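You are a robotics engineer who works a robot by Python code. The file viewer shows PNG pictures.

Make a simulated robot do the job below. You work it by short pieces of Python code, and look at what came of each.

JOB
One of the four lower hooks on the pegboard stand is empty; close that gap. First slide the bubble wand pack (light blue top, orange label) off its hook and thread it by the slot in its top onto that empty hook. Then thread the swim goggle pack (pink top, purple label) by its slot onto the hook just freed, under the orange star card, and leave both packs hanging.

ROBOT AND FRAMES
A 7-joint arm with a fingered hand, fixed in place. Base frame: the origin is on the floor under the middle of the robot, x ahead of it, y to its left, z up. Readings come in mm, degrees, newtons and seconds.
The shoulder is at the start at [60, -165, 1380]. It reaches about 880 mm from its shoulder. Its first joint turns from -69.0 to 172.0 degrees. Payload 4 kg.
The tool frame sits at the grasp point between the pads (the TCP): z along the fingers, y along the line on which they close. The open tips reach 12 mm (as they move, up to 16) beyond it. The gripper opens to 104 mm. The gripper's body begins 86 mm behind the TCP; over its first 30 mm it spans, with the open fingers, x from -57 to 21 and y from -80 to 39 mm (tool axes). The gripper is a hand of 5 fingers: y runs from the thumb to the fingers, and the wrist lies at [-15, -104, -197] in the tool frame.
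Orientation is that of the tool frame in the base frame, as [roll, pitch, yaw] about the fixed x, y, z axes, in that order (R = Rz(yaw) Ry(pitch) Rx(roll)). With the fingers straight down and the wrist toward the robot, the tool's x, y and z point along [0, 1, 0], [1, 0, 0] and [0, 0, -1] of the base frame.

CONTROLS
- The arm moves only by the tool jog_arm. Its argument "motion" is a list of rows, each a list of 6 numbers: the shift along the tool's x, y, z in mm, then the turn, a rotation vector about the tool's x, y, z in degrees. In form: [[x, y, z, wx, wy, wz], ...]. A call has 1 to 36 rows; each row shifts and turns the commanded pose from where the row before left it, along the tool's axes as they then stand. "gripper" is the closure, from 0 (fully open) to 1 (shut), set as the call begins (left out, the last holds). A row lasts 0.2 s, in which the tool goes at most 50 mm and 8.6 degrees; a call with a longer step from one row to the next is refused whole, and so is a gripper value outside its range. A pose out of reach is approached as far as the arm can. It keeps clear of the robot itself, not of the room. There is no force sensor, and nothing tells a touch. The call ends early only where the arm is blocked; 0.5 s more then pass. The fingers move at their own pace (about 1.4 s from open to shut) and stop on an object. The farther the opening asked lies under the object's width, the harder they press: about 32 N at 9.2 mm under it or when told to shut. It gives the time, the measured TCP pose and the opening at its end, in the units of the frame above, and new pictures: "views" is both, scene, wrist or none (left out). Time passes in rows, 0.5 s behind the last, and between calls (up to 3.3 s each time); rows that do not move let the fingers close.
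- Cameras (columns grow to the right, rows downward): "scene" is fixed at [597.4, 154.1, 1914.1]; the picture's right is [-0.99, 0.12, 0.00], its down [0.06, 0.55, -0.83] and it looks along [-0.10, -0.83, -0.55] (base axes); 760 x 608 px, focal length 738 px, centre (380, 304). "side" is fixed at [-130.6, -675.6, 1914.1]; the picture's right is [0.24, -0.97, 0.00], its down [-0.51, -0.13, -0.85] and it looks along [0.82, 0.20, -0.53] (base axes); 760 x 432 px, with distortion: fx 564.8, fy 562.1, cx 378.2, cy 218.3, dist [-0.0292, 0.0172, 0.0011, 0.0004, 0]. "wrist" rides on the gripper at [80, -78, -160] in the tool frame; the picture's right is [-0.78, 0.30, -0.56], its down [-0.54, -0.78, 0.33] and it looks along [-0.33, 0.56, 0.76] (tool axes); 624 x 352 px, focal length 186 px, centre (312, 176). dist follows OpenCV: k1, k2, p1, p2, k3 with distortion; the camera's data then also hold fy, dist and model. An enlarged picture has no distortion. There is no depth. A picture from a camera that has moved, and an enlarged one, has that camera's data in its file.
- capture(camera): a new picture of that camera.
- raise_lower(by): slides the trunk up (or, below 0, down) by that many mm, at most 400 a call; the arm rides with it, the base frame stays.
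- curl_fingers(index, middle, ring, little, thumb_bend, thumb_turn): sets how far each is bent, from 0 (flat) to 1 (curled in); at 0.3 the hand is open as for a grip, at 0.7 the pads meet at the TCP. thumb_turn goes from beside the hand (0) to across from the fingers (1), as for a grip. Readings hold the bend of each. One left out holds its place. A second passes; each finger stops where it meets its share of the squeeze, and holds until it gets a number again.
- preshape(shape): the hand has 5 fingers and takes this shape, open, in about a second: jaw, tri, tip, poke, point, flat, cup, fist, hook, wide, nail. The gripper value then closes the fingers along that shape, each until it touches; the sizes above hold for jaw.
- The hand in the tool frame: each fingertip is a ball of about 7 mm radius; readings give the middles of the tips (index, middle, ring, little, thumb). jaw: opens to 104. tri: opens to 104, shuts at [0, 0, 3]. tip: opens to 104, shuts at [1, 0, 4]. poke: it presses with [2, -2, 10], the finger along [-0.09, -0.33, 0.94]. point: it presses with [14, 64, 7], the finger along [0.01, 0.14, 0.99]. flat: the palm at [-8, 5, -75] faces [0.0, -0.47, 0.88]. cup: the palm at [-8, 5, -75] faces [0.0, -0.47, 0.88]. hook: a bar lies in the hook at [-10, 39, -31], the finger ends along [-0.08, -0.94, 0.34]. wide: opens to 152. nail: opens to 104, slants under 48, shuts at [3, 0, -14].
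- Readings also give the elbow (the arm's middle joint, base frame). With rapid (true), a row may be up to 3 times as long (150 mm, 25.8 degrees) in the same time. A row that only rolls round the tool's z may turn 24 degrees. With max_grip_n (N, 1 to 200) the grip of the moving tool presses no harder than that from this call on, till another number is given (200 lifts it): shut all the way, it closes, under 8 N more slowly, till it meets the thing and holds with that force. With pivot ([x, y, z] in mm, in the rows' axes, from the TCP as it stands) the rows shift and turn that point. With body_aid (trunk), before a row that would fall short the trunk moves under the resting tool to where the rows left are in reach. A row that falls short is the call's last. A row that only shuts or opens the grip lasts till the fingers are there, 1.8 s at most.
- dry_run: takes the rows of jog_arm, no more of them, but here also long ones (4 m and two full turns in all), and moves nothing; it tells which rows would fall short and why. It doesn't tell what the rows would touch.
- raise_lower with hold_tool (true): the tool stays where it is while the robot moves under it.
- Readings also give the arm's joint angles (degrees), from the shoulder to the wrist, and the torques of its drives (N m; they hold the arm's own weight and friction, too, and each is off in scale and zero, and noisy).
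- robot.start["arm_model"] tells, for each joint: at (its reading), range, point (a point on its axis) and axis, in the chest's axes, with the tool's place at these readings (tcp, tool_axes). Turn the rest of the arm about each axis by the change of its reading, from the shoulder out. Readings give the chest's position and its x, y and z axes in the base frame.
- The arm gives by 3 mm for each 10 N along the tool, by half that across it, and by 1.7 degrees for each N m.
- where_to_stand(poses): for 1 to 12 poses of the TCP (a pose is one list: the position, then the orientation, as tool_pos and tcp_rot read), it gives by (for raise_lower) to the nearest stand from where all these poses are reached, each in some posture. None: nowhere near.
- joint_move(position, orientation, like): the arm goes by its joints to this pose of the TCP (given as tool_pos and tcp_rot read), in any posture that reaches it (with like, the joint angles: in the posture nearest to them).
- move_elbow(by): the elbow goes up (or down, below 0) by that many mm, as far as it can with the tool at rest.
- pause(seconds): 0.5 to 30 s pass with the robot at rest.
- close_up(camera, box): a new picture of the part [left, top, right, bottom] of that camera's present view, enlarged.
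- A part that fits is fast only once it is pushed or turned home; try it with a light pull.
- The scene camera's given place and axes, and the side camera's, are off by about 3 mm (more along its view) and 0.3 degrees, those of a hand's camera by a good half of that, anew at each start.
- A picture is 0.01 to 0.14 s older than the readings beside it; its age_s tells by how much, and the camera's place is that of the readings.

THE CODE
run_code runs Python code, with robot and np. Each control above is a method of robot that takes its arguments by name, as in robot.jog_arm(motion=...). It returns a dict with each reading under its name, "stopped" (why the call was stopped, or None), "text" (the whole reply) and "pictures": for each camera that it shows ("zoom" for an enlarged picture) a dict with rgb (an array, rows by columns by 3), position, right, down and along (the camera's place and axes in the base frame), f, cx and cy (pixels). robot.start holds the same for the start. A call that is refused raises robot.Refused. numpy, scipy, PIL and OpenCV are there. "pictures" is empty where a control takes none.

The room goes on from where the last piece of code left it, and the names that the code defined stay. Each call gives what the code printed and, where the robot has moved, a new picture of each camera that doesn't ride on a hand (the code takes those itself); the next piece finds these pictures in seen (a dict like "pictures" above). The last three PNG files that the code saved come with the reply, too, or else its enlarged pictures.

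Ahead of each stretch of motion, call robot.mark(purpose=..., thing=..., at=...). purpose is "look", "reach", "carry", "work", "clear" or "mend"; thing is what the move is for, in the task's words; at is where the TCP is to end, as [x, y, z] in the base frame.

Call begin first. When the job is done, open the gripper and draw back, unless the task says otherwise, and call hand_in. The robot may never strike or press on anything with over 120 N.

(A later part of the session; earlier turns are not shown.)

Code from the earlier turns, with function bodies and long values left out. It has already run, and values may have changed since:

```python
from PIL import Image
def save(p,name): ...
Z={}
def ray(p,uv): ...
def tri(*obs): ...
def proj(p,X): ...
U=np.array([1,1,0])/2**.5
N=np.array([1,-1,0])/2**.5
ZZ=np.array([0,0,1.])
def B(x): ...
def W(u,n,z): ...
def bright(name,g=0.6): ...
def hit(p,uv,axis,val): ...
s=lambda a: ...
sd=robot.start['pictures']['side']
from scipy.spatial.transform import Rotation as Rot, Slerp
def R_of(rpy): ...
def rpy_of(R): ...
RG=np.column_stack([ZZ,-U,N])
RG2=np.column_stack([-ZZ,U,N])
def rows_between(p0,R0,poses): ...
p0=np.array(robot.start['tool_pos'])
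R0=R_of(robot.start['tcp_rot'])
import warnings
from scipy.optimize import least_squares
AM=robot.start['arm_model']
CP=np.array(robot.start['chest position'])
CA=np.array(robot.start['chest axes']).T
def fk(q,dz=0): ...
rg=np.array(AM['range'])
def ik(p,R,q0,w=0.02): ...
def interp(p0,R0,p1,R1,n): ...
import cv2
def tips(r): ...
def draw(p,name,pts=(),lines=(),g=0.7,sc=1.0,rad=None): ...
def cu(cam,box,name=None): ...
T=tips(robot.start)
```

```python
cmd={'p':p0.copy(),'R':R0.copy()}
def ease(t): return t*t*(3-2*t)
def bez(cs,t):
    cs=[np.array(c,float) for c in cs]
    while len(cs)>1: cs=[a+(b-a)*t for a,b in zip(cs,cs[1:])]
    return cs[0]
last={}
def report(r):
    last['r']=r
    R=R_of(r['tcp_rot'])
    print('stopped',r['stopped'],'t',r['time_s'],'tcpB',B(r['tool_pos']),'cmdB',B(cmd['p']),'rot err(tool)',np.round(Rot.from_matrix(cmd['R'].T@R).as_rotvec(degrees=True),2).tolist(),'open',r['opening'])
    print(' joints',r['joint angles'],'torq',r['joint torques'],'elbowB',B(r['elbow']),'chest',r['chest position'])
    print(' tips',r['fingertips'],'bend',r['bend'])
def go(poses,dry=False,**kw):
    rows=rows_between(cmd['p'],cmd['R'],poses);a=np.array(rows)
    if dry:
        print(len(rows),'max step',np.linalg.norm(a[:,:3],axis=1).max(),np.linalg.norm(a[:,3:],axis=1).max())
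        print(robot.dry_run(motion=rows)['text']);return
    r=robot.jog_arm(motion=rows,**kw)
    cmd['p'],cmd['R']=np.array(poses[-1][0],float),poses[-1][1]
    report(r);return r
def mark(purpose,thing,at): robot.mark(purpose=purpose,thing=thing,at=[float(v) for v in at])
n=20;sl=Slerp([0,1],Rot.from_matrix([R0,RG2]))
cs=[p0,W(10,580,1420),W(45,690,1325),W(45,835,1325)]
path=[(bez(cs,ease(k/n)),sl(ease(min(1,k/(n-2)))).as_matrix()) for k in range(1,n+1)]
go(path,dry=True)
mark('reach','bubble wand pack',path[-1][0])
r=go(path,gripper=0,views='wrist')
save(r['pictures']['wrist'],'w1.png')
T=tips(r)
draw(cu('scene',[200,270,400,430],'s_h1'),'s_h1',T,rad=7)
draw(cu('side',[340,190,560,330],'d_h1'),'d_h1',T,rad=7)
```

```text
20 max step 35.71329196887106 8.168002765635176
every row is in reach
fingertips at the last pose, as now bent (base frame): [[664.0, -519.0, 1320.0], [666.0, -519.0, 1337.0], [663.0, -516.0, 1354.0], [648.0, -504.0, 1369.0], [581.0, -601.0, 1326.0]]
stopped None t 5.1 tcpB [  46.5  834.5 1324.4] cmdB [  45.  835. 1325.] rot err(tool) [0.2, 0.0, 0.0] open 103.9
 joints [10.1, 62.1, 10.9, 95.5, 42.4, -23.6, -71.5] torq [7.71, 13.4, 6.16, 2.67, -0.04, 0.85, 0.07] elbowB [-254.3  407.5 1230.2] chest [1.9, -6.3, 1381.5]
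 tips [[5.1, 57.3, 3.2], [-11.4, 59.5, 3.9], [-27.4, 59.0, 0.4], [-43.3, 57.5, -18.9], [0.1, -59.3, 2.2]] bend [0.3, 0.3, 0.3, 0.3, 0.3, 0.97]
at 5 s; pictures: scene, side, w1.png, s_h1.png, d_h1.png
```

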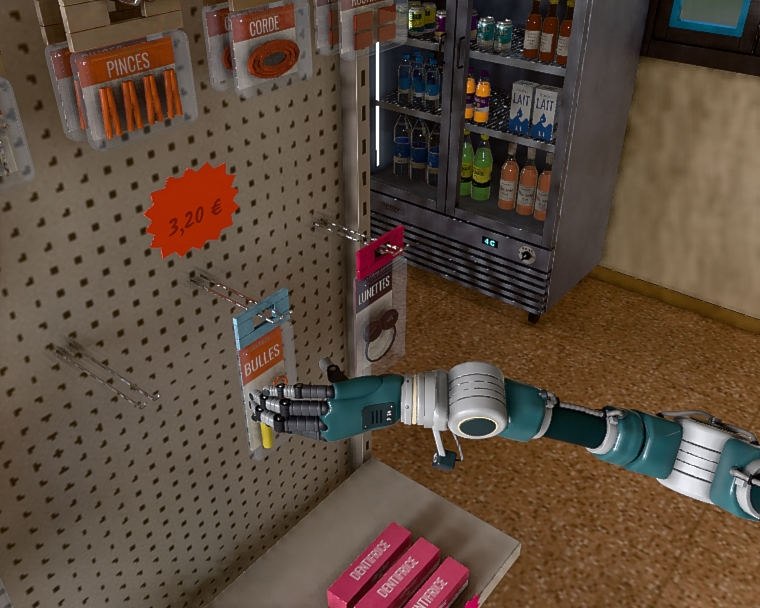

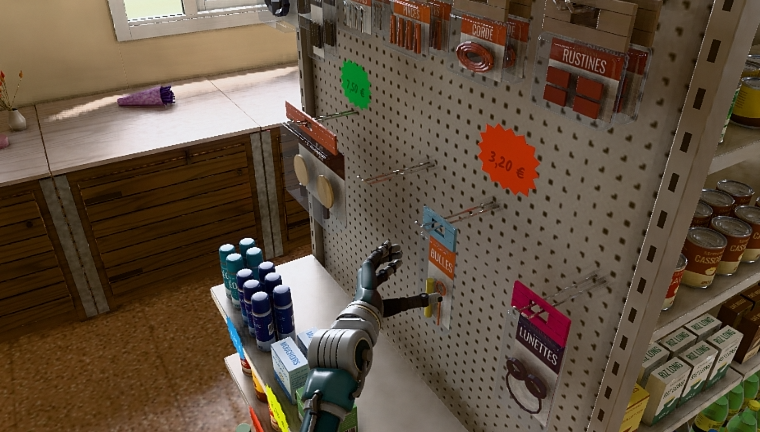

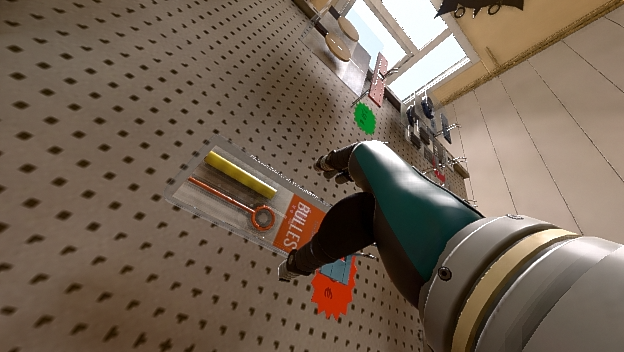

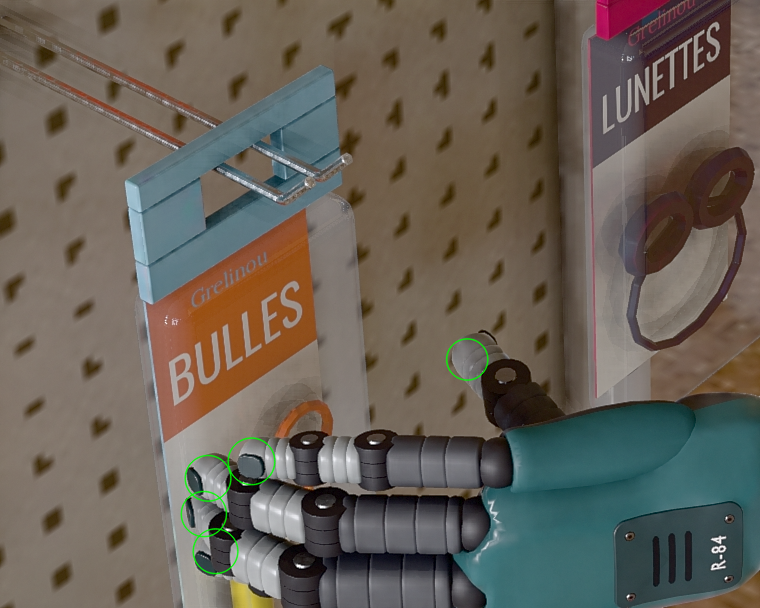

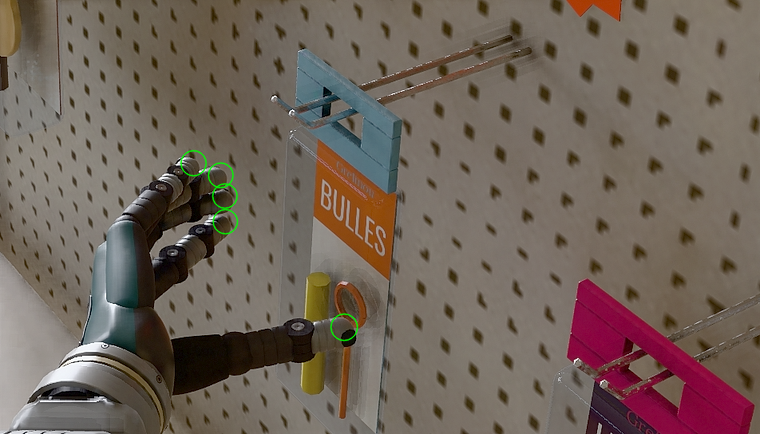

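```python
def boxlines(u0,u1,n0,n1,z0,z1,f=W):
    c=[f(u,n,z) for u in (u0,u1) for n in (n0,n1) for z in (z0,z1)]
    return [(c[i],c[j]) for i in range(8) for j in range(i+1,8) if bin(i^j).count('1')==1]
L=boxlines(2.5,87.5,864,887,1203,1388)+boxlines(2.5,87.5,873,880,1388,1433)
pw=cu('wrist',[150,120,400,320],'w_1')
draw(pw,'w_1',T,L,rad=7,sc=1.5)
draw(pw,'w_1raw',sc=1.5)
```

```text
at 5 s; pictures: w_1.png, w_1raw.png
```

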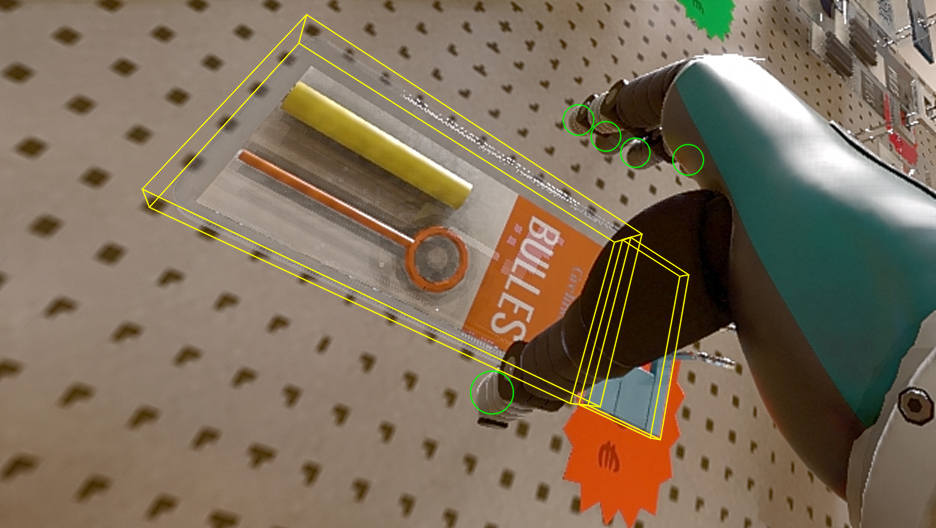

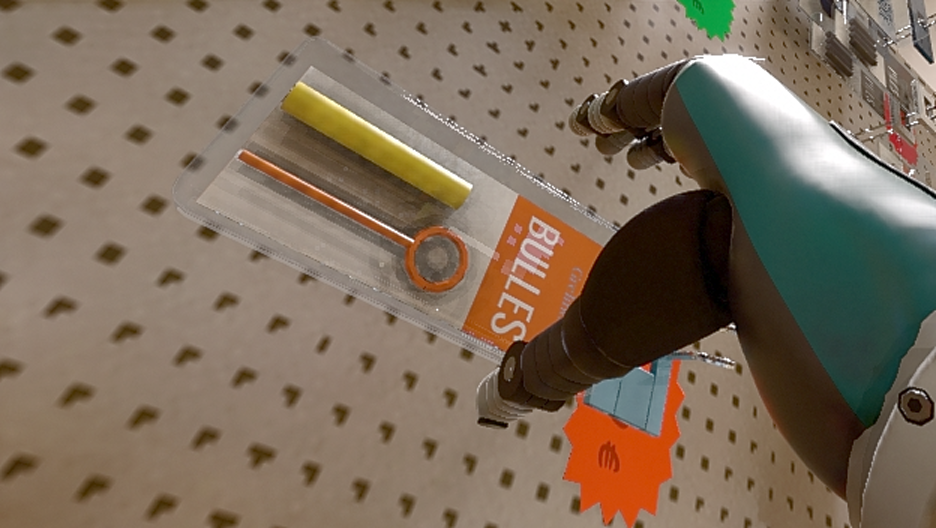

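```python
def line(q,n,R=None):
    R=cmd['R'] if R is None else R
    sl=Slerp([0,1],Rot.from_matrix([cmd['R'],R]))
    return [(cmd['p']+(q-cmd['p'])*ease(k/n),sl(ease(k/n)).as_matrix()) for k in range(1,n+1)]
tgt=W(44.5,872,1325)
mark('reach','bubble wand pack',tgt)
go(line(tgt,4))
r=go([(tgt,RG2)],gripper=0.29,max_grip_n=20,views='wrist')
T=tips(r)
draw(cu('scene',[190,270,370,414],'s_h2'),'s_h2')
draw(cu('side',[350,190,550,330],'d_h2'),'d_h2')
draw(cu('wrist',[150,120,400,320],'w_2'),'w_2',sc=1.5)
```

```text
stopped None t 6.4 tcpB [  43.8  870.2 1325.2] cmdB [  44.5  872.  1325. ] rot err(tool) [0.2, 0.04, 0.09] open 103.9
 joints [19.7, 66.3, -1.1, 85.9, 49.6, -17.5, -75.2] torq [8.76, 14.31, 6.58, 2.33, -0.07, 0.75, 0.09] elbowB [-248.   423.8 1259.1] chest [2.2, -6.5, 1381.5]
 tips [[5.1, 57.3, 3.2], [-11.4, 59.5, 3.9], [-27.4, 59.0, 0.4], [-43.3, 57.5, -18.9], [0.1, -59.3, 2.2]] bend [0.3, 0.3, 0.3, 0.3, 0.3, 0.97]
stopped None t 7.7 tcpB [  44.2  870.1 1325.3] cmdB [  44.5  872.  1325. ] rot err(tool) [0.2, 0.0, 0.0] open 80.4
 joints [19.7, 66.3, -1.2, 85.9, 49.6, -17.5, -75.2] torq [8.14, 14.35, 5.92, 2.0, 0.13, 0.78, 0.11] elbowB [-247.9  426.2 1257.8] chest [2.2, -6.4, 1381.5]
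 tips [[5.9, 46.8, 4.5], [-11.7, 47.7, 3.9], [-28.2, 47.8, -0.1], [-42.5, 43.9, -12.9], [1.3, -47.2, 3.1]] bend [0.39, 0.39, 0.39, 0.43, 0.4, 0.98]
at 8 s; pictures: scene, side, s_h2.png, d_h2.png, w_2.png
```

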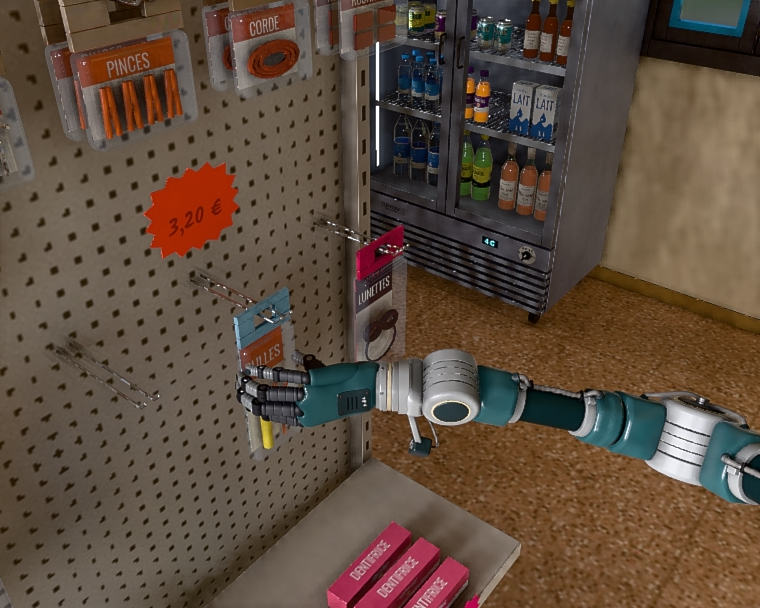

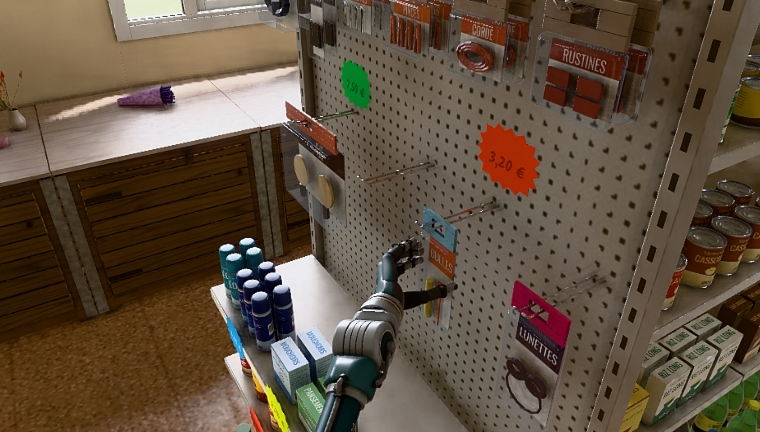

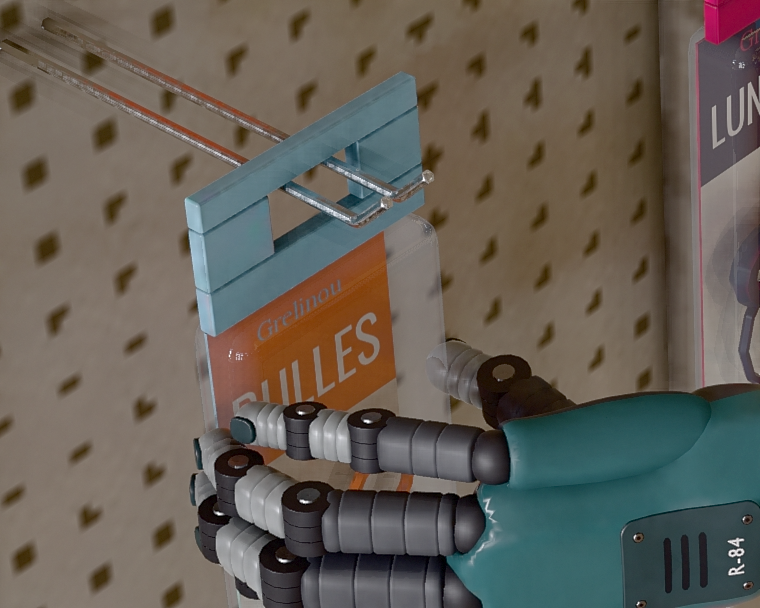

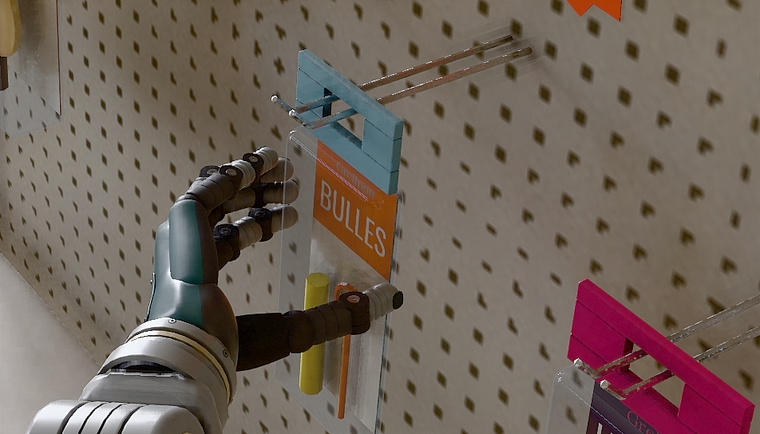

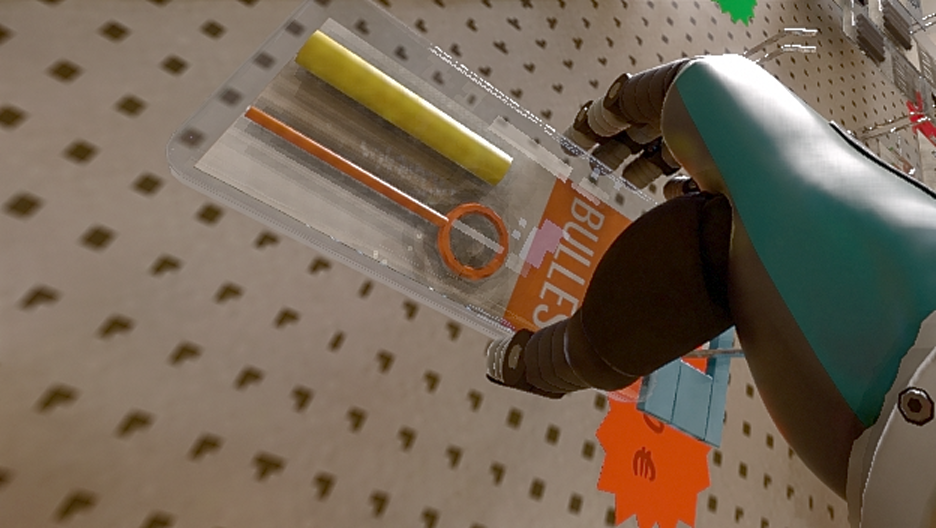

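```python
G1=cmd['p'].copy()
def off(G,lst,R=None): return [(G+W(*o),cmd['R'] if R is None else R) for o in lst]
path=off(G1,[(0,-0.5,2.5),(0,-3,6),(0,-9,7.5),(0,-16,8),(0,-21,8.3)])
mark('carry','bubble wand pack',G1+W(188,0,0))
r=go(path)
draw(cu('scene',[200,265,320,361],'s_3'),'s_3')
draw(cu('side',[390,185,500,260],'d_3'),'d_3')
```

```text
stopped None t 9.2 tcpB [  43.5  850.9 1335. ] cmdB [  44.5  851.  1333.3] rot err(tool) [0.2, 0.0, 0.0] open 79.5
 joints [14.6, 64.9, 6.1, 91.7, 45.5, -21.9, -72.2] torq [7.87, 14.25, 7.01, 2.58, -0.16, 0.87, 0.08] elbowB [-254.6  417.8 1248. ] chest [1.7, -4.9, 1379.0]
 tips [[5.9, 46.8, 4.5], [-11.7, 47.7, 3.9], [-28.2, 47.8, -0.1], [-42.2, 43.0, -13.6], [-0.4, -47.4, 3.2]] bend [0.39, 0.39, 0.39, 0.44, 0.41, 0.99]
at 9 s; pictures: scene, side, s_3.png, d_3.png
```

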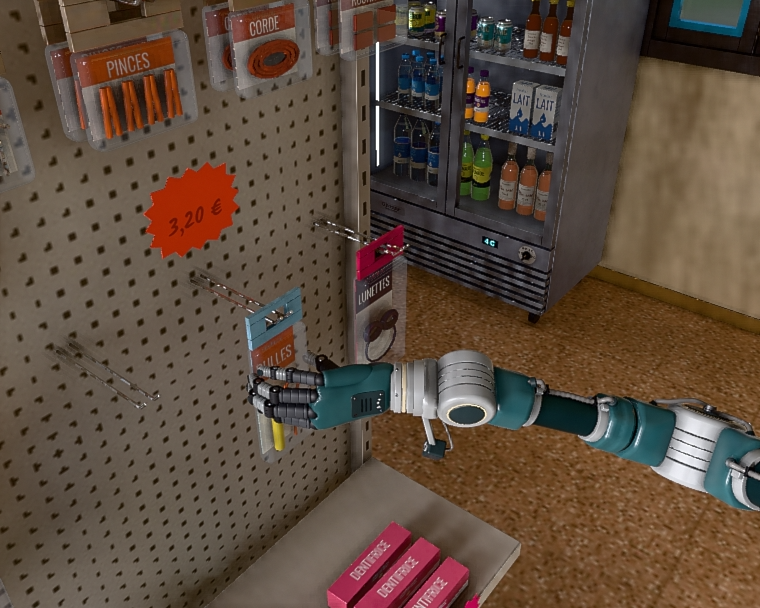

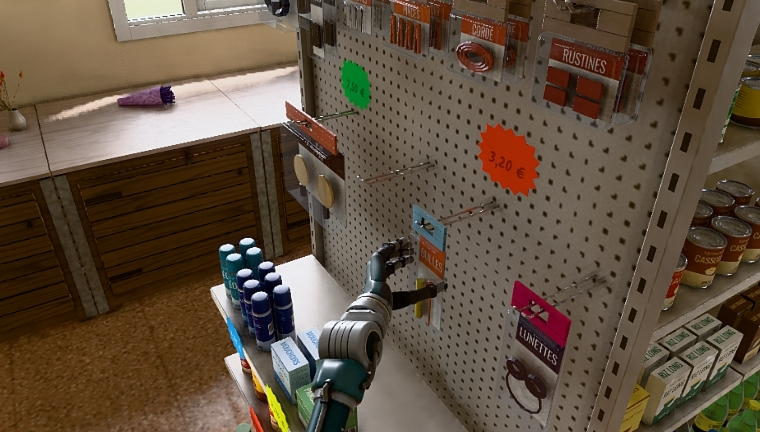

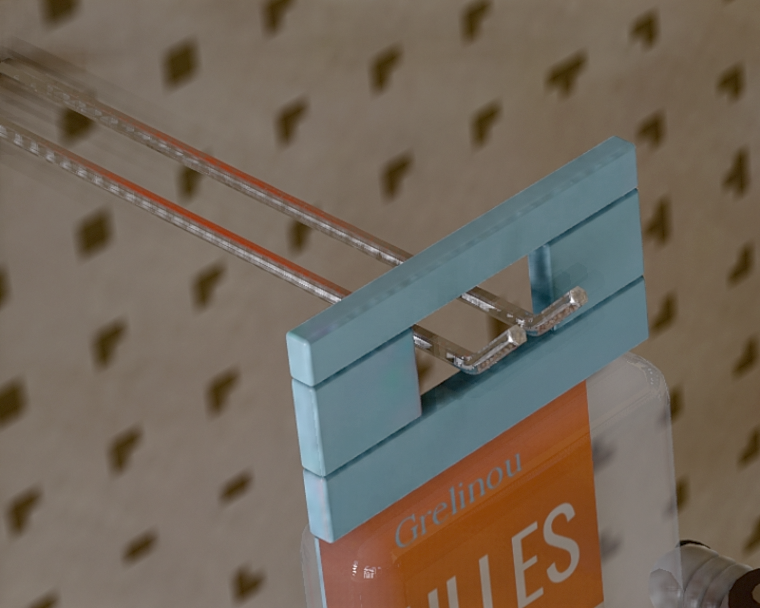

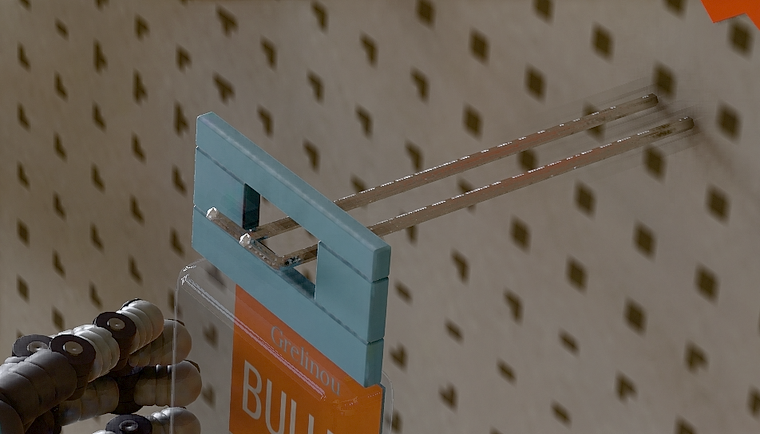

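```python
def meas(a,b,d):
    out={}
    for n,(x,y) in d.items():
        X,e=tri((Z[a],x),(Z[b],y));out[n]=X;print(n,B(X),np.round(e,1))
    return out
m=meas('s_3','d_3',{'topA':((308,342),(197,117)),'topB':((635,146),(375,250)),'botA':((331,542),(191,245)),'botB':((648,339),(363,388)),'sAt':((413,328),(245,182)),'sAb':((421,415),(243,240)),'sBt':((549,245),(319,241)),'sBb':((554,328),(314,299)),'tipA':((518,334),(212,213)),'tipB':((578,296),(246,240))})
```

```text
topA [  86.7  851.2 1441.8] [1.5 1.5]
topB [   2.9  851.3 1442. ] [0.8 0.8]
botA [  87.1  851.  1397.8] [1.4 1.4]
botB [   2.9  851.1 1397.3] [1.3 1.3]
sAt [  62.4  851.1 1432.2] [1. 1.]
sAb [  62.4  851.4 1412.6] [1. 1.]
sBt [  27.   851.2 1431.9] [1.1 1.1]
sBb [  27.3  851.2 1412.9] [1.4 1.4]
tipA [  52.9  833.5 1433. ] [1.3 1.3]
tipB [  36.9  833.9 1432.7] [1.3 1.3]
at 9 s; pictures: none, as the robot has not moved
```

```python
S=np.array([44.8,854.5,1422.4])   # slot centre (board frame) at the present command
C=cmd['p'].copy()
def slot_path(lst,C,S,R=None): return [(C+W(*(np.array(q)-S)),cmd['R'] if R is None else R) for q in lst]
lst=[(44.8,851,1422.7),(44.8,846,1424),(44.8,840,1426.7),(44.8,834,1429.3),(44.8,827,1430.8),(44.8,818,1431)]
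cs=[(44.8,818,1431),(44.8,770,1431),(233,760,1430),(233,816,1429.5)]
n=12
for k in range(1,n+1):
    t=k/n; t=0.6*t+0.4*ease(t) if k<n else 1
    lst.append(tuple(bez(cs,t)))
path=slot_path(lst,C,S)
go(path,dry=True)
r=go(path)
draw(cu('scene',[90,345,220,449],'s_4'),'s_4')
draw(cu('side',[315,140,425,215],'d_4'),'d_4')
```

```text
18 max step 27.83354269632935 0.0
every row is in reach
fingertips at the last pose, as now bent (base frame): [[774.0, -379.0, 1335.0], [775.0, -378.0, 1352.0], [772.0, -376.0, 1369.0], [759.0, -370.0, 1383.0], [707.0, -445.0, 1341.0]]
stopped None t 13.1 tcpB [ 232.9  812.1 1341.4] cmdB [ 232.7  812.5 1340.4] rot err(tool) [0.2, 0.05, -0.08] open 79.8
 joints [40.5, 37.3, -9.0, 90.5, 14.3, -38.5, -67.1] torq [12.45, 7.25, 4.2, 4.24, -0.2, 0.92, 0.06] elbowB [ -81.5  441.2 1185. ] chest [4.0, -5.0, 1380.5]
 tips [[5.9, 46.8, 4.5], [-11.7, 47.7, 3.9], [-27.7, 47.9, 1.7], [-42.2, 43.0, -13.6], [-0.4, -47.4, 3.2]] bend [0.39, 0.39, 0.39, 0.44, 0.41, 0.99]
at 13 s; pictures: scene, side, s_4.png, d_4.png
```

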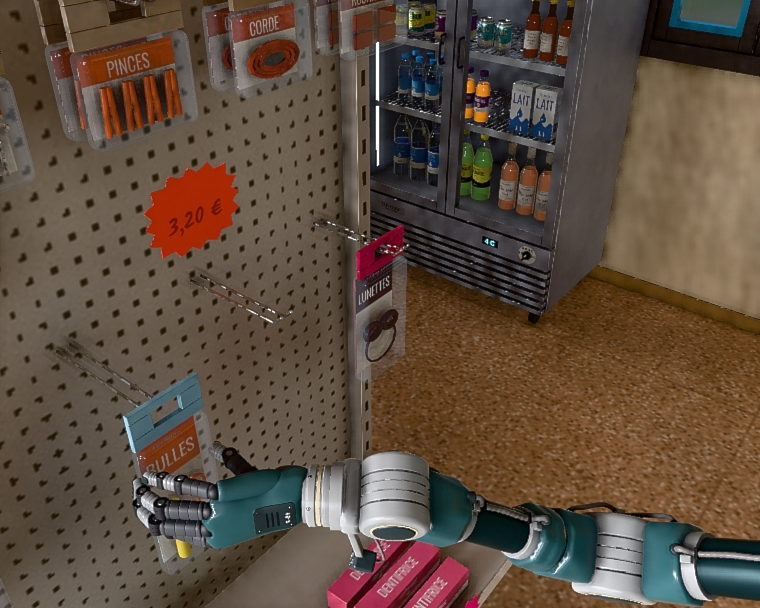

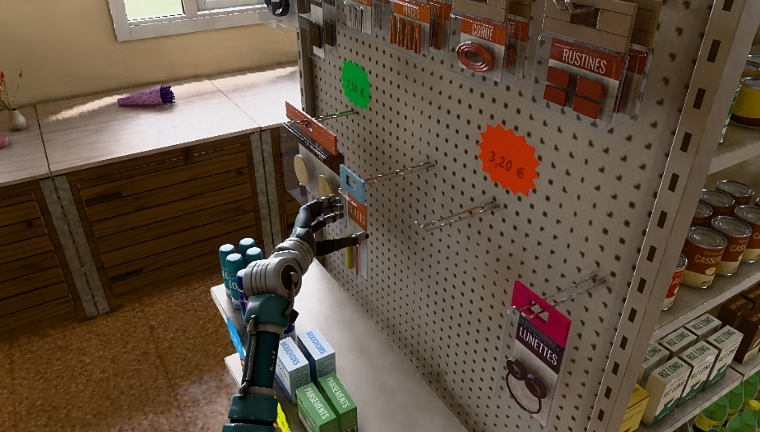

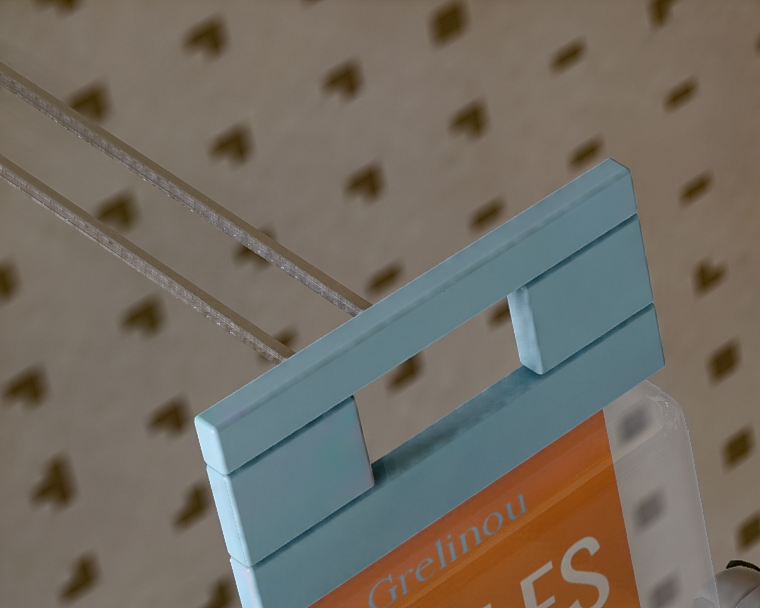

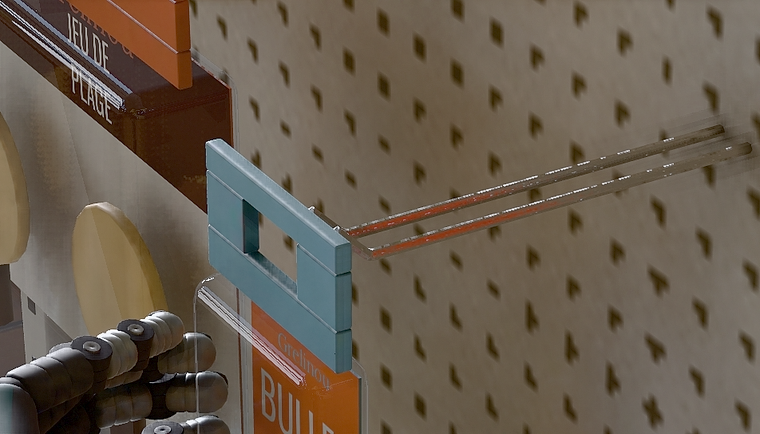

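```python
m=meas('s_4','d_4',{'topA':((215,428),(206,143)),'topB':((629,168),(337,246)),'botB':((665,364),(335,374)),'sAt':((354,395),(242,199)),'sAb':((374,484),(243,253)),'sBt':((526,286),(297,242)),'sBb':((544,374),(297,295))})
print(B(sum(m[k] for k in('sAt','sAb','sBt','sBb'))/4))
```

```text
topA [ 274.2  814.  1446.8] [2.1 2.1]
topB [ 190.3  814.3 1447. ] [1.5 1.5]
botB [ 190.3  813.2 1402.7] [2. 2.]
sAt [ 249.9  813.6 1437.2] [1.9 1.9]
sAb [ 250.   813.4 1417.7] [1.9 1.9]
sBt [ 214.7  813.8 1437.3] [1.4 1.4]
sBb [ 215.   813.3 1418.3] [1.2 1.2]
[ 232.4  813.5 1427.6]
at 13 s; pictures: none, as the robot has not moved
```

```python
S=np.array([232.4,817,1427.6]);C=cmd['p'].copy()
lst=[(232.8,820,1428.8),(233,825,1429.4),(233,830,1429.2),(233,835,1427.7),(233,840,1425.3),(233,846,1422.7),(233,853,1420.6),(233,863,1419.5),(233,875,1419),(233,885,1418),(233,890,1415.5),(233,891,1413),(233,891,1411.8)]
path=slot_path(lst,C,S)
mark('carry','bubble wand pack',path[-1][0])
go(path,dry=True)
r=go(path)
draw(cu('scene',[60,325,190,429],'s_5'),'s_5')
draw(cu('side',[340,140,450,215],'d_5'),'d_5')
```

```text
13 max step 12.01041214946437 0.0
every row is in reach
fingertips at the last pose, as now bent (base frame): [[827.0, -431.0, 1319.0], [827.0, -430.0, 1336.0], [825.0, -428.0, 1353.0], [812.0, -422.0, 1367.0], [759.0, -497.0, 1325.0]]
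stopped None t 16.2 tcpB [ 231.9  884.8 1325.8] cmdB [ 233.3  886.5 1324.6] rot err(tool) [0.1, 0.09, -0.03] open 79.6
 joints [49.8, 39.2, -16.1, 70.7, 23.6, -25.8, -73.7] torq [14.29, 6.77, 4.37, 4.39, -0.02, 0.91, 0.03] elbowB [ -70.2  460.3 1224.6] chest [4.1, -5.2, 1380.5]
 tips [[5.9, 46.8, 4.5], [-11.7, 47.7, 3.9], [-27.9, 47.6, 0.2], [-42.2, 43.0, -13.6], [-0.4, -47.4, 3.2]] bend [0.39, 0.39, 0.39, 0.44, 0.41, 0.99]
at 16 s; pictures: scene, side, s_5.png, d_5.png
```

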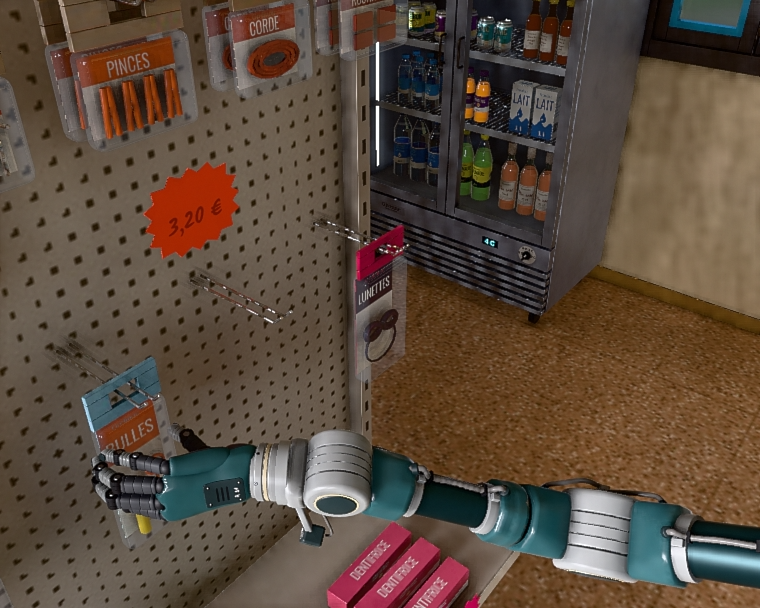

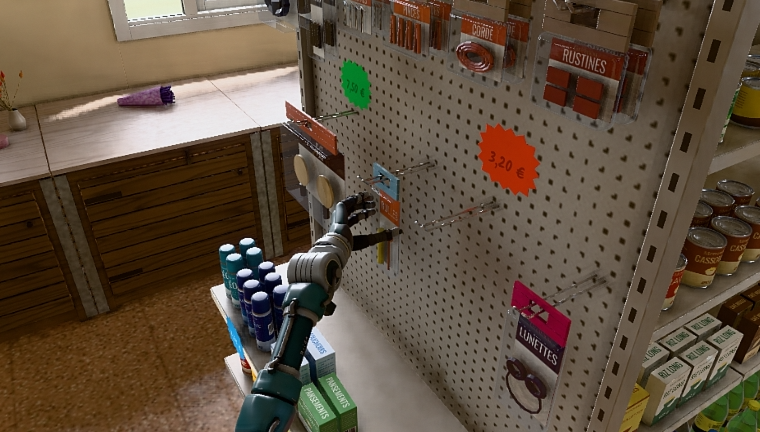

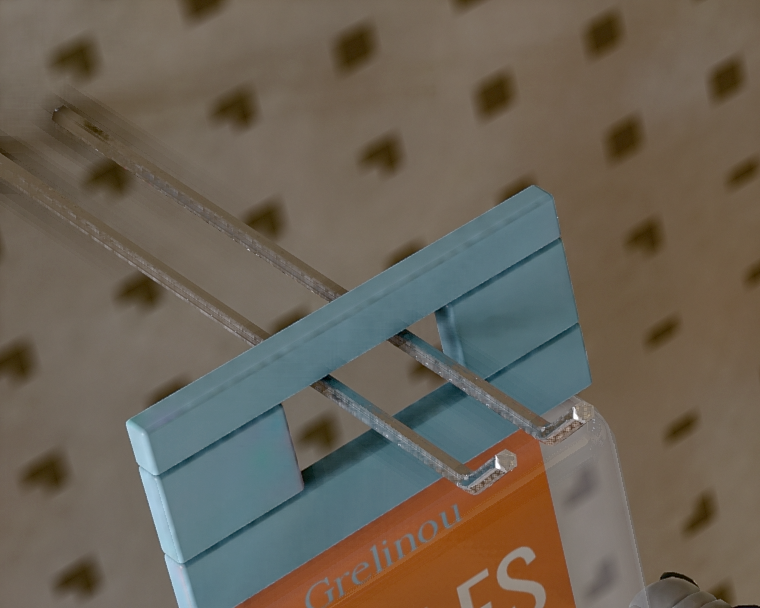

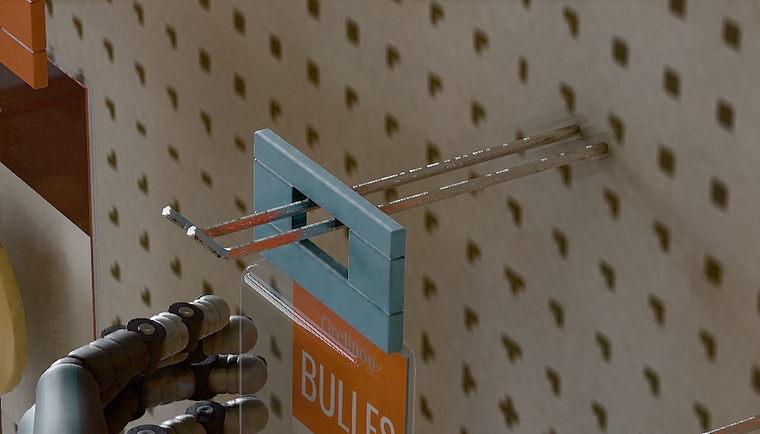

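```python
mark('clear','bubble wand pack',cmd['p']+W(0,-60,0))
r=robot.preshape(shape='wide');report(r)
C=cmd['p'].copy()
path=[(C+W(0,-d,0),RG2) for d in (5,18,36,56)]
b=B(path[-1][0])
cs=[b,(b[0],745,1323),(-184.2,720,1315),(-184.2,830,1315)]
n=16
for k in range(1,n+1):
    t=k/n; t=1-(1-t)**1.25
    path.append((W(*bez(cs,t)),RG2))
go(path,dry=True)
print(np.array([B(p) for p,_ in path]))
```

```text
stopped None t 17.1 tcpB [ 232.   884.7 1326.3] cmdB [ 233.3  886.5 1324.6] rot err(tool) [-0.0, 0.05, 0.09] open 148.6
 joints [49.8, 39.2, -16.1, 70.7, 23.7, -25.8, -73.8] torq [14.38, 6.76, 4.21, 3.87, 0.08, 0.91, 0.06] elbowB [ -70.2  460.3 1224.6] chest [4.0, -5.1, 1380.5]
 tips [[5.1, 82.2, -13.6], [-10.0, 82.2, -11.9], [-26.8, 78.7, -12.3], [-44.8, 73.2, -32.7], [-0.3, -82.1, -12.8]] bend [0.15, 0.17, 0.17, 0.05, 0.0, 1.0]
20 max step 42.86182424540028 0.0
every row is in reach
fingertips at the last pose, as now bent (base frame): [[504.0, -649.0, 1310.0], [505.0, -650.0, 1327.0], [502.0, -652.0, 1344.0], [484.0, -640.0, 1361.0], [388.0, -766.0, 1316.0]]
[[ 233.3  881.5 1324.6]
 [ 233.3  868.5 1324.6]
 [ 233.3  850.5 1324.6]
 [ 233.3  830.5 1324.6]
 [ 226.2  811.7 1324.1]
 [ 206.7  795.6 1323.5]
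 [ 177.8  782.2 1322.7]
 [ 142.   771.6 1321.8]
 [ 101.8  763.9 1320.9]
 [  59.3  758.9 1319.9]
 [  16.5  756.7 1319. ]
 [ -24.8  757.3 1318.2]
 [ -63.2  760.5 1317.4]
 [ -97.4  766.2 1316.7]
 [-126.5  774.1 1316.1]
 [-149.7  783.9 1315.7]
 [-166.7  795.3 1315.3]
 [-177.6  807.7 1315.1]
 [-183.   820.1 1315. ]
 [-184.2  830.  1315. ]]
at 17 s; pictures: scene, side
```

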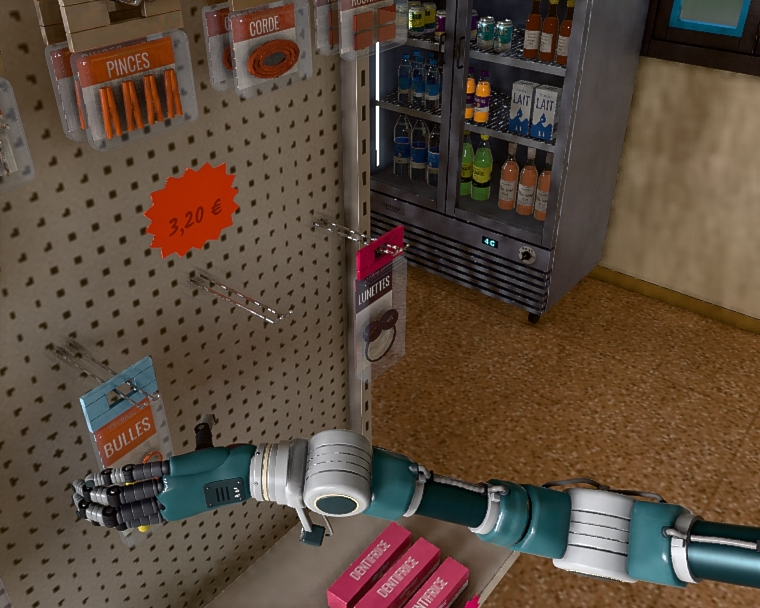

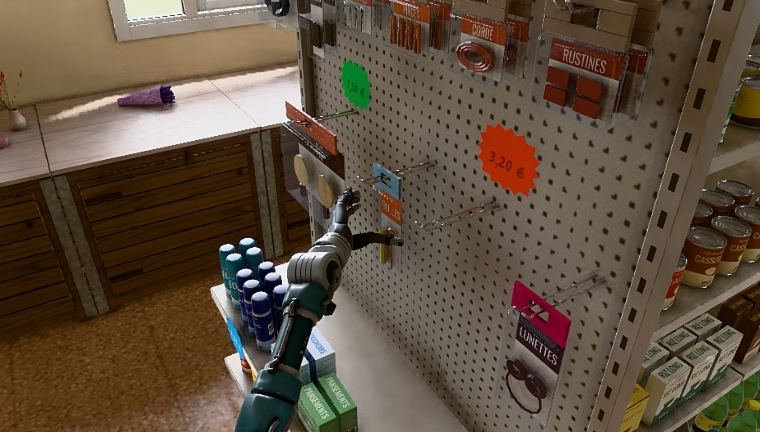

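```python
mark('reach','swim goggle pack',path[-1][0])
r=go(path,gripper=0.18,views='wrist')
T=tips(r)
L=boxlines(-233.7,-134.7,862,890,1198,1378)+boxlines(-233.7,-134.7,873,880,1378,1422.3)
draw(cu('scene',[310,210,510,370],'s_6'),'s_6',T,rad=7)
draw(cu('side',[400,270,640,432],'d_6'),'d_6',T,rad=7)
draw(cu('wrist',[150,120,400,320],'w_6'),'w_6',T,L,rad=7,sc=1.5)
```

```text
stopped None t 21.6 tcpB [-183.8  829.  1315.7] cmdB [-184.2  830.  1315. ] rot err(tool) [-0.0, 0.05, 0.09] open 124.5
 joints [-26.1, 58.6, 57.3, 84.8, 110.0, -32.7, -138.0] torq [1.95, 15.54, 6.01, 3.32, 0.57, 0.63, 0.11] elbowB [-329.   326.5 1227.1] chest [1.7, -6.8, 1379.2]
 tips [[5.9, 68.2, -3.1], [-11.2, 68.6, -1.7], [-28.5, 69.3, -6.1], [-42.8, 66.3, -26.9], [-0.5, -69.7, -3.9]] bend [0.25, 0.24, 0.23, 0.16, 0.0, 0.99]
at 22 s; pictures: scene, side, s_6.png, d_6.png, w_6.png
```

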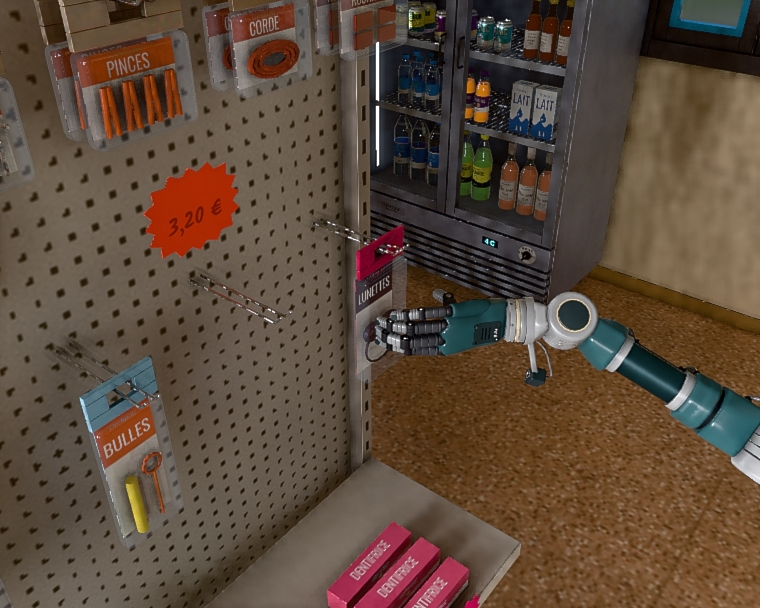

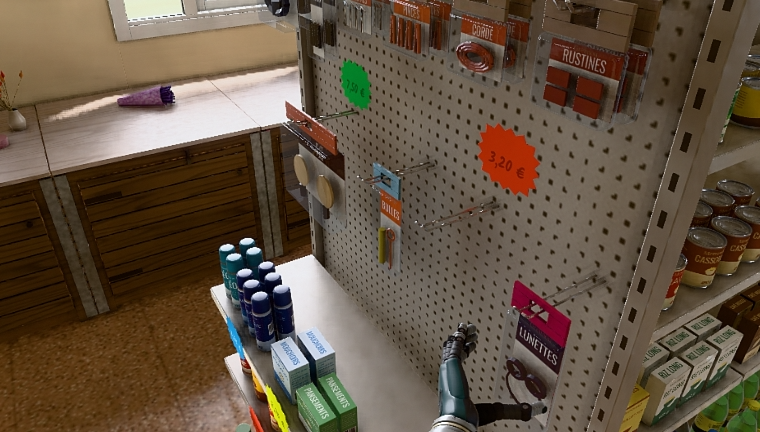

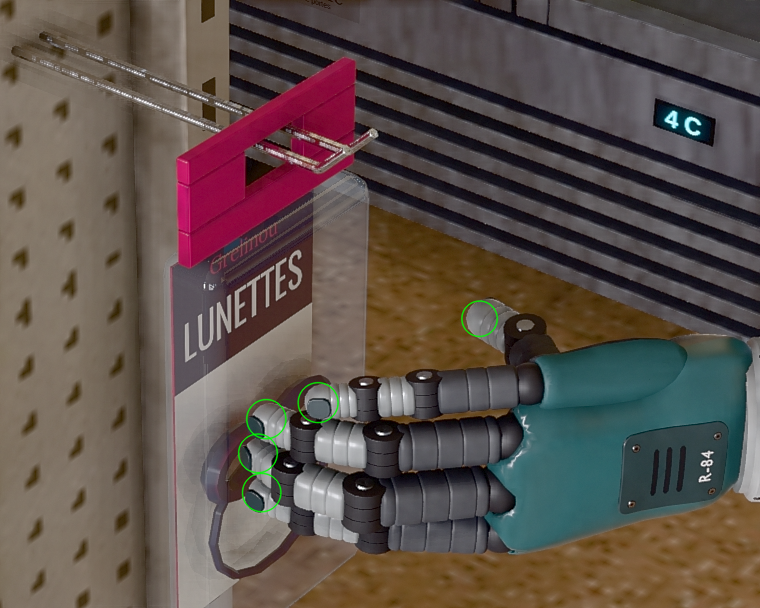

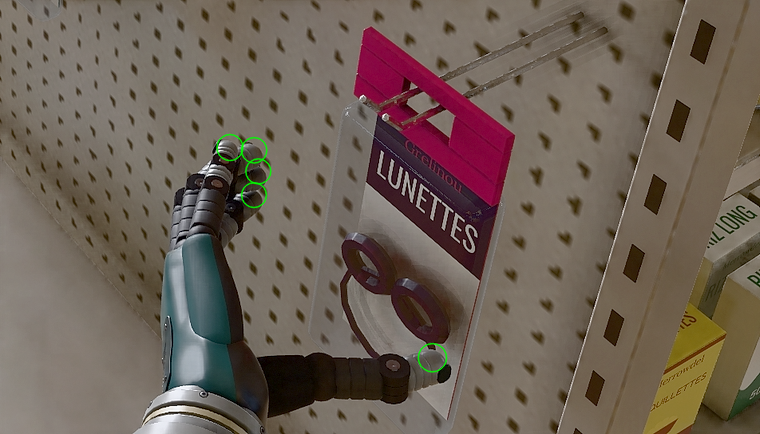

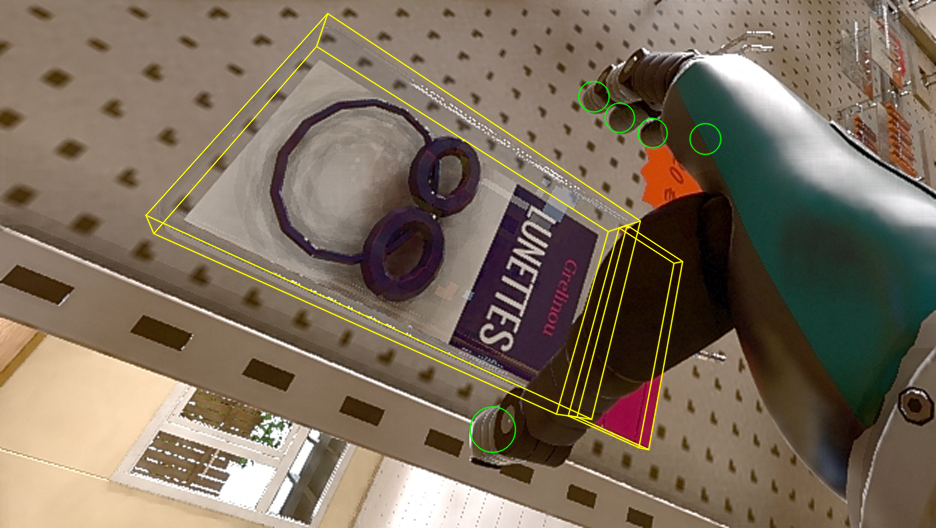

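```python
tgt=W(-184.2,872,1315)
mark('reach','swim goggle pack',tgt)
go(line(tgt,4))
r=go([(tgt,RG2)],gripper=0.42,max_grip_n=20)
draw(cu('scene',[320,210,470,330],'s_7'),'s_7')
draw(cu('side',[440,265,640,415],'d_7'),'d_7')
draw(cu('wrist',[150,120,400,320],'w_7'),'w_7',sc=1.5)
```

```text
stopped None t 22.8 tcpB [-183.9  871.4 1314.6] cmdB [-184.2  872.  1315. ] rot err(tool) [-0.0, 0.05, 0.09] open 124.5
 joints [-15.8, 63.5, 47.9, 73.5, 115.6, -33.8, -145.7] torq [3.28, 18.05, 5.52, 3.18, 0.66, 0.54, 0.07] elbowB [-312.5  361.8 1245.6] chest [1.5, -7.4, 1381.5]
 tips [[5.9, 68.2, -3.1], [-11.2, 68.6, -1.7], [-28.5, 69.3, -6.1], [-42.8, 66.3, -26.9], [-0.5, -69.7, -3.9]] bend [0.25, 0.24, 0.23, 0.16, 0.0, 0.99]
stopped None t 24.2 tcpB [-184.1  870.9 1314.6] cmdB [-184.2  872.  1315. ] rot err(tool) [-0.0, 0.05, 0.09] open 98.7
 joints [-15.9, 63.5, 48.0, 73.6, 115.6, -33.8, -145.6] torq [3.4, 17.1, 5.56, 2.92, 0.7, 0.42, 0.05] elbowB [-312.5  361.8 1245.6] chest [1.3, -7.2, 1381.5]
 tips [[6.3, 56.9, 2.8], [-11.6, 55.3, 3.7], [-28.1, 56.0, 0.8], [-43.5, 50.0, -15.7], [-0.6, -56.3, 2.8]] bend [0.31, 0.33, 0.33, 0.37, 0.32, 0.97]
at 24 s; pictures: scene, side, s_7.png, d_7.png, w_7.png
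```

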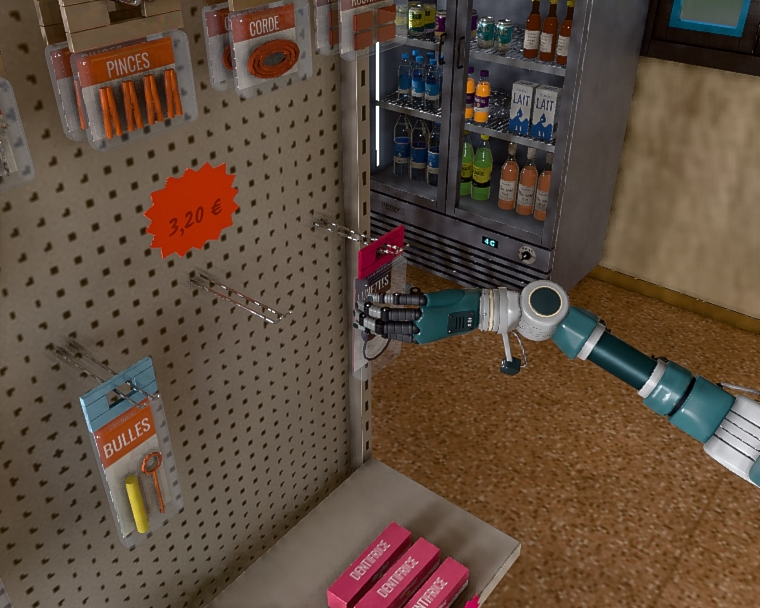

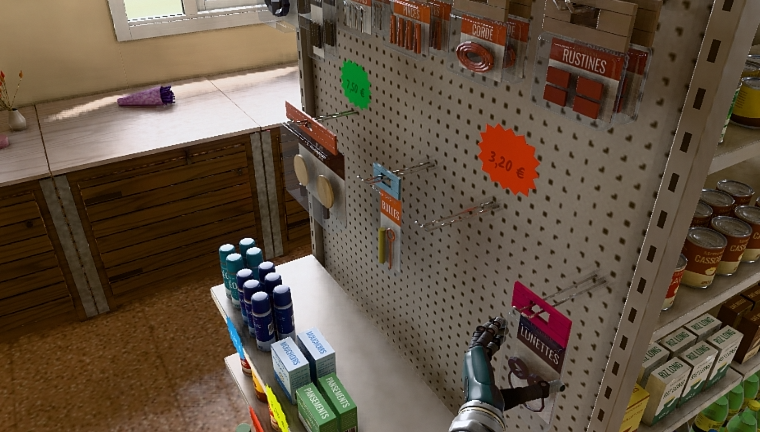

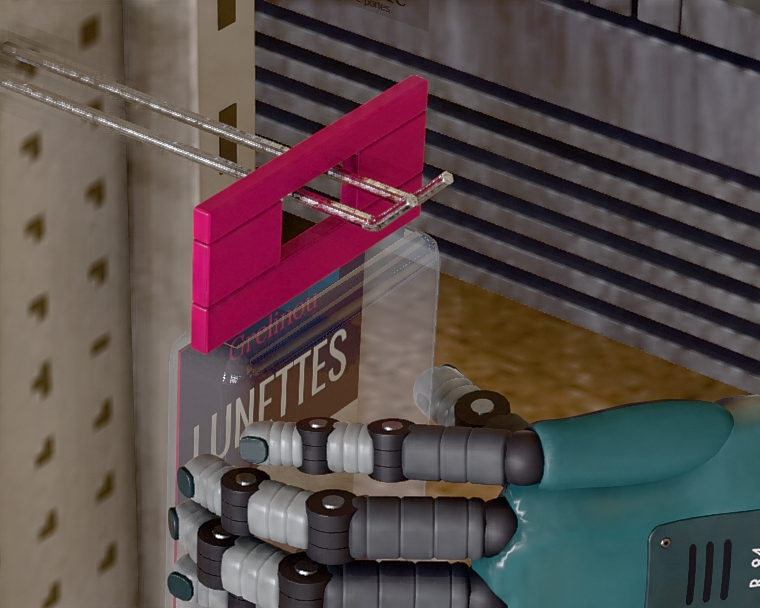

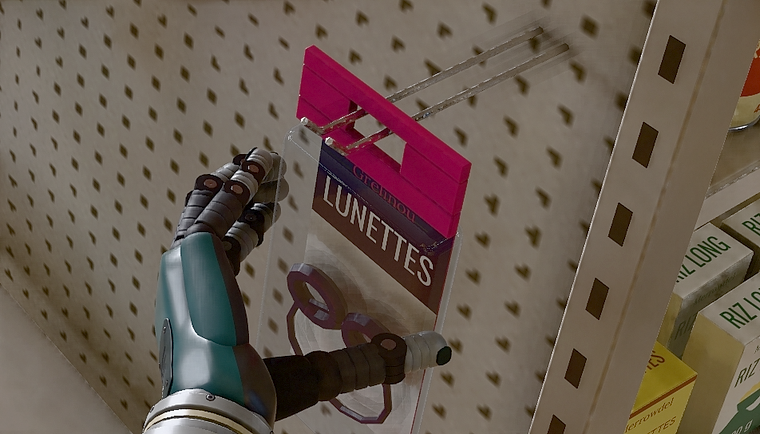

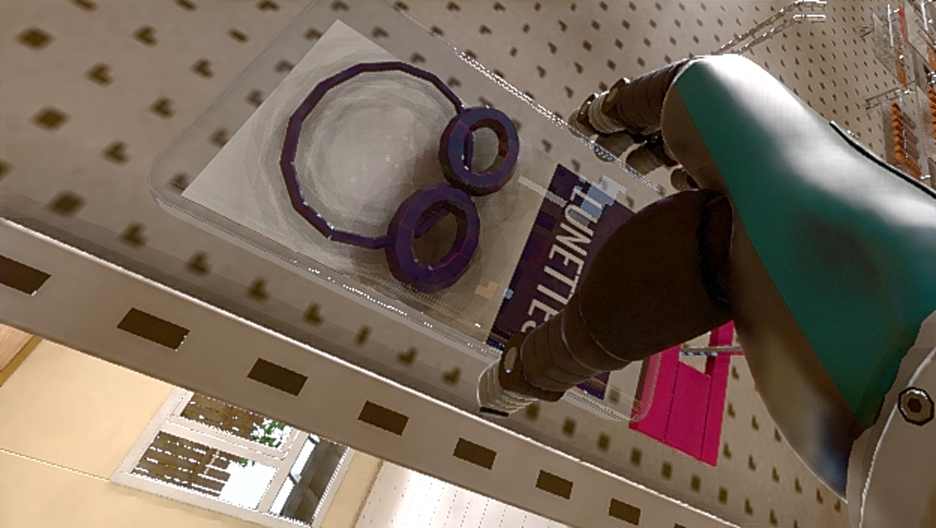

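```python
draw(cu('scene',[325,205,445,301],'s_8'),'s_8')
draw(cu('side',[490,265,610,345],'d_8'),'d_8')
```

```text
at 24 s; pictures: s_8.png, d_8.png
```

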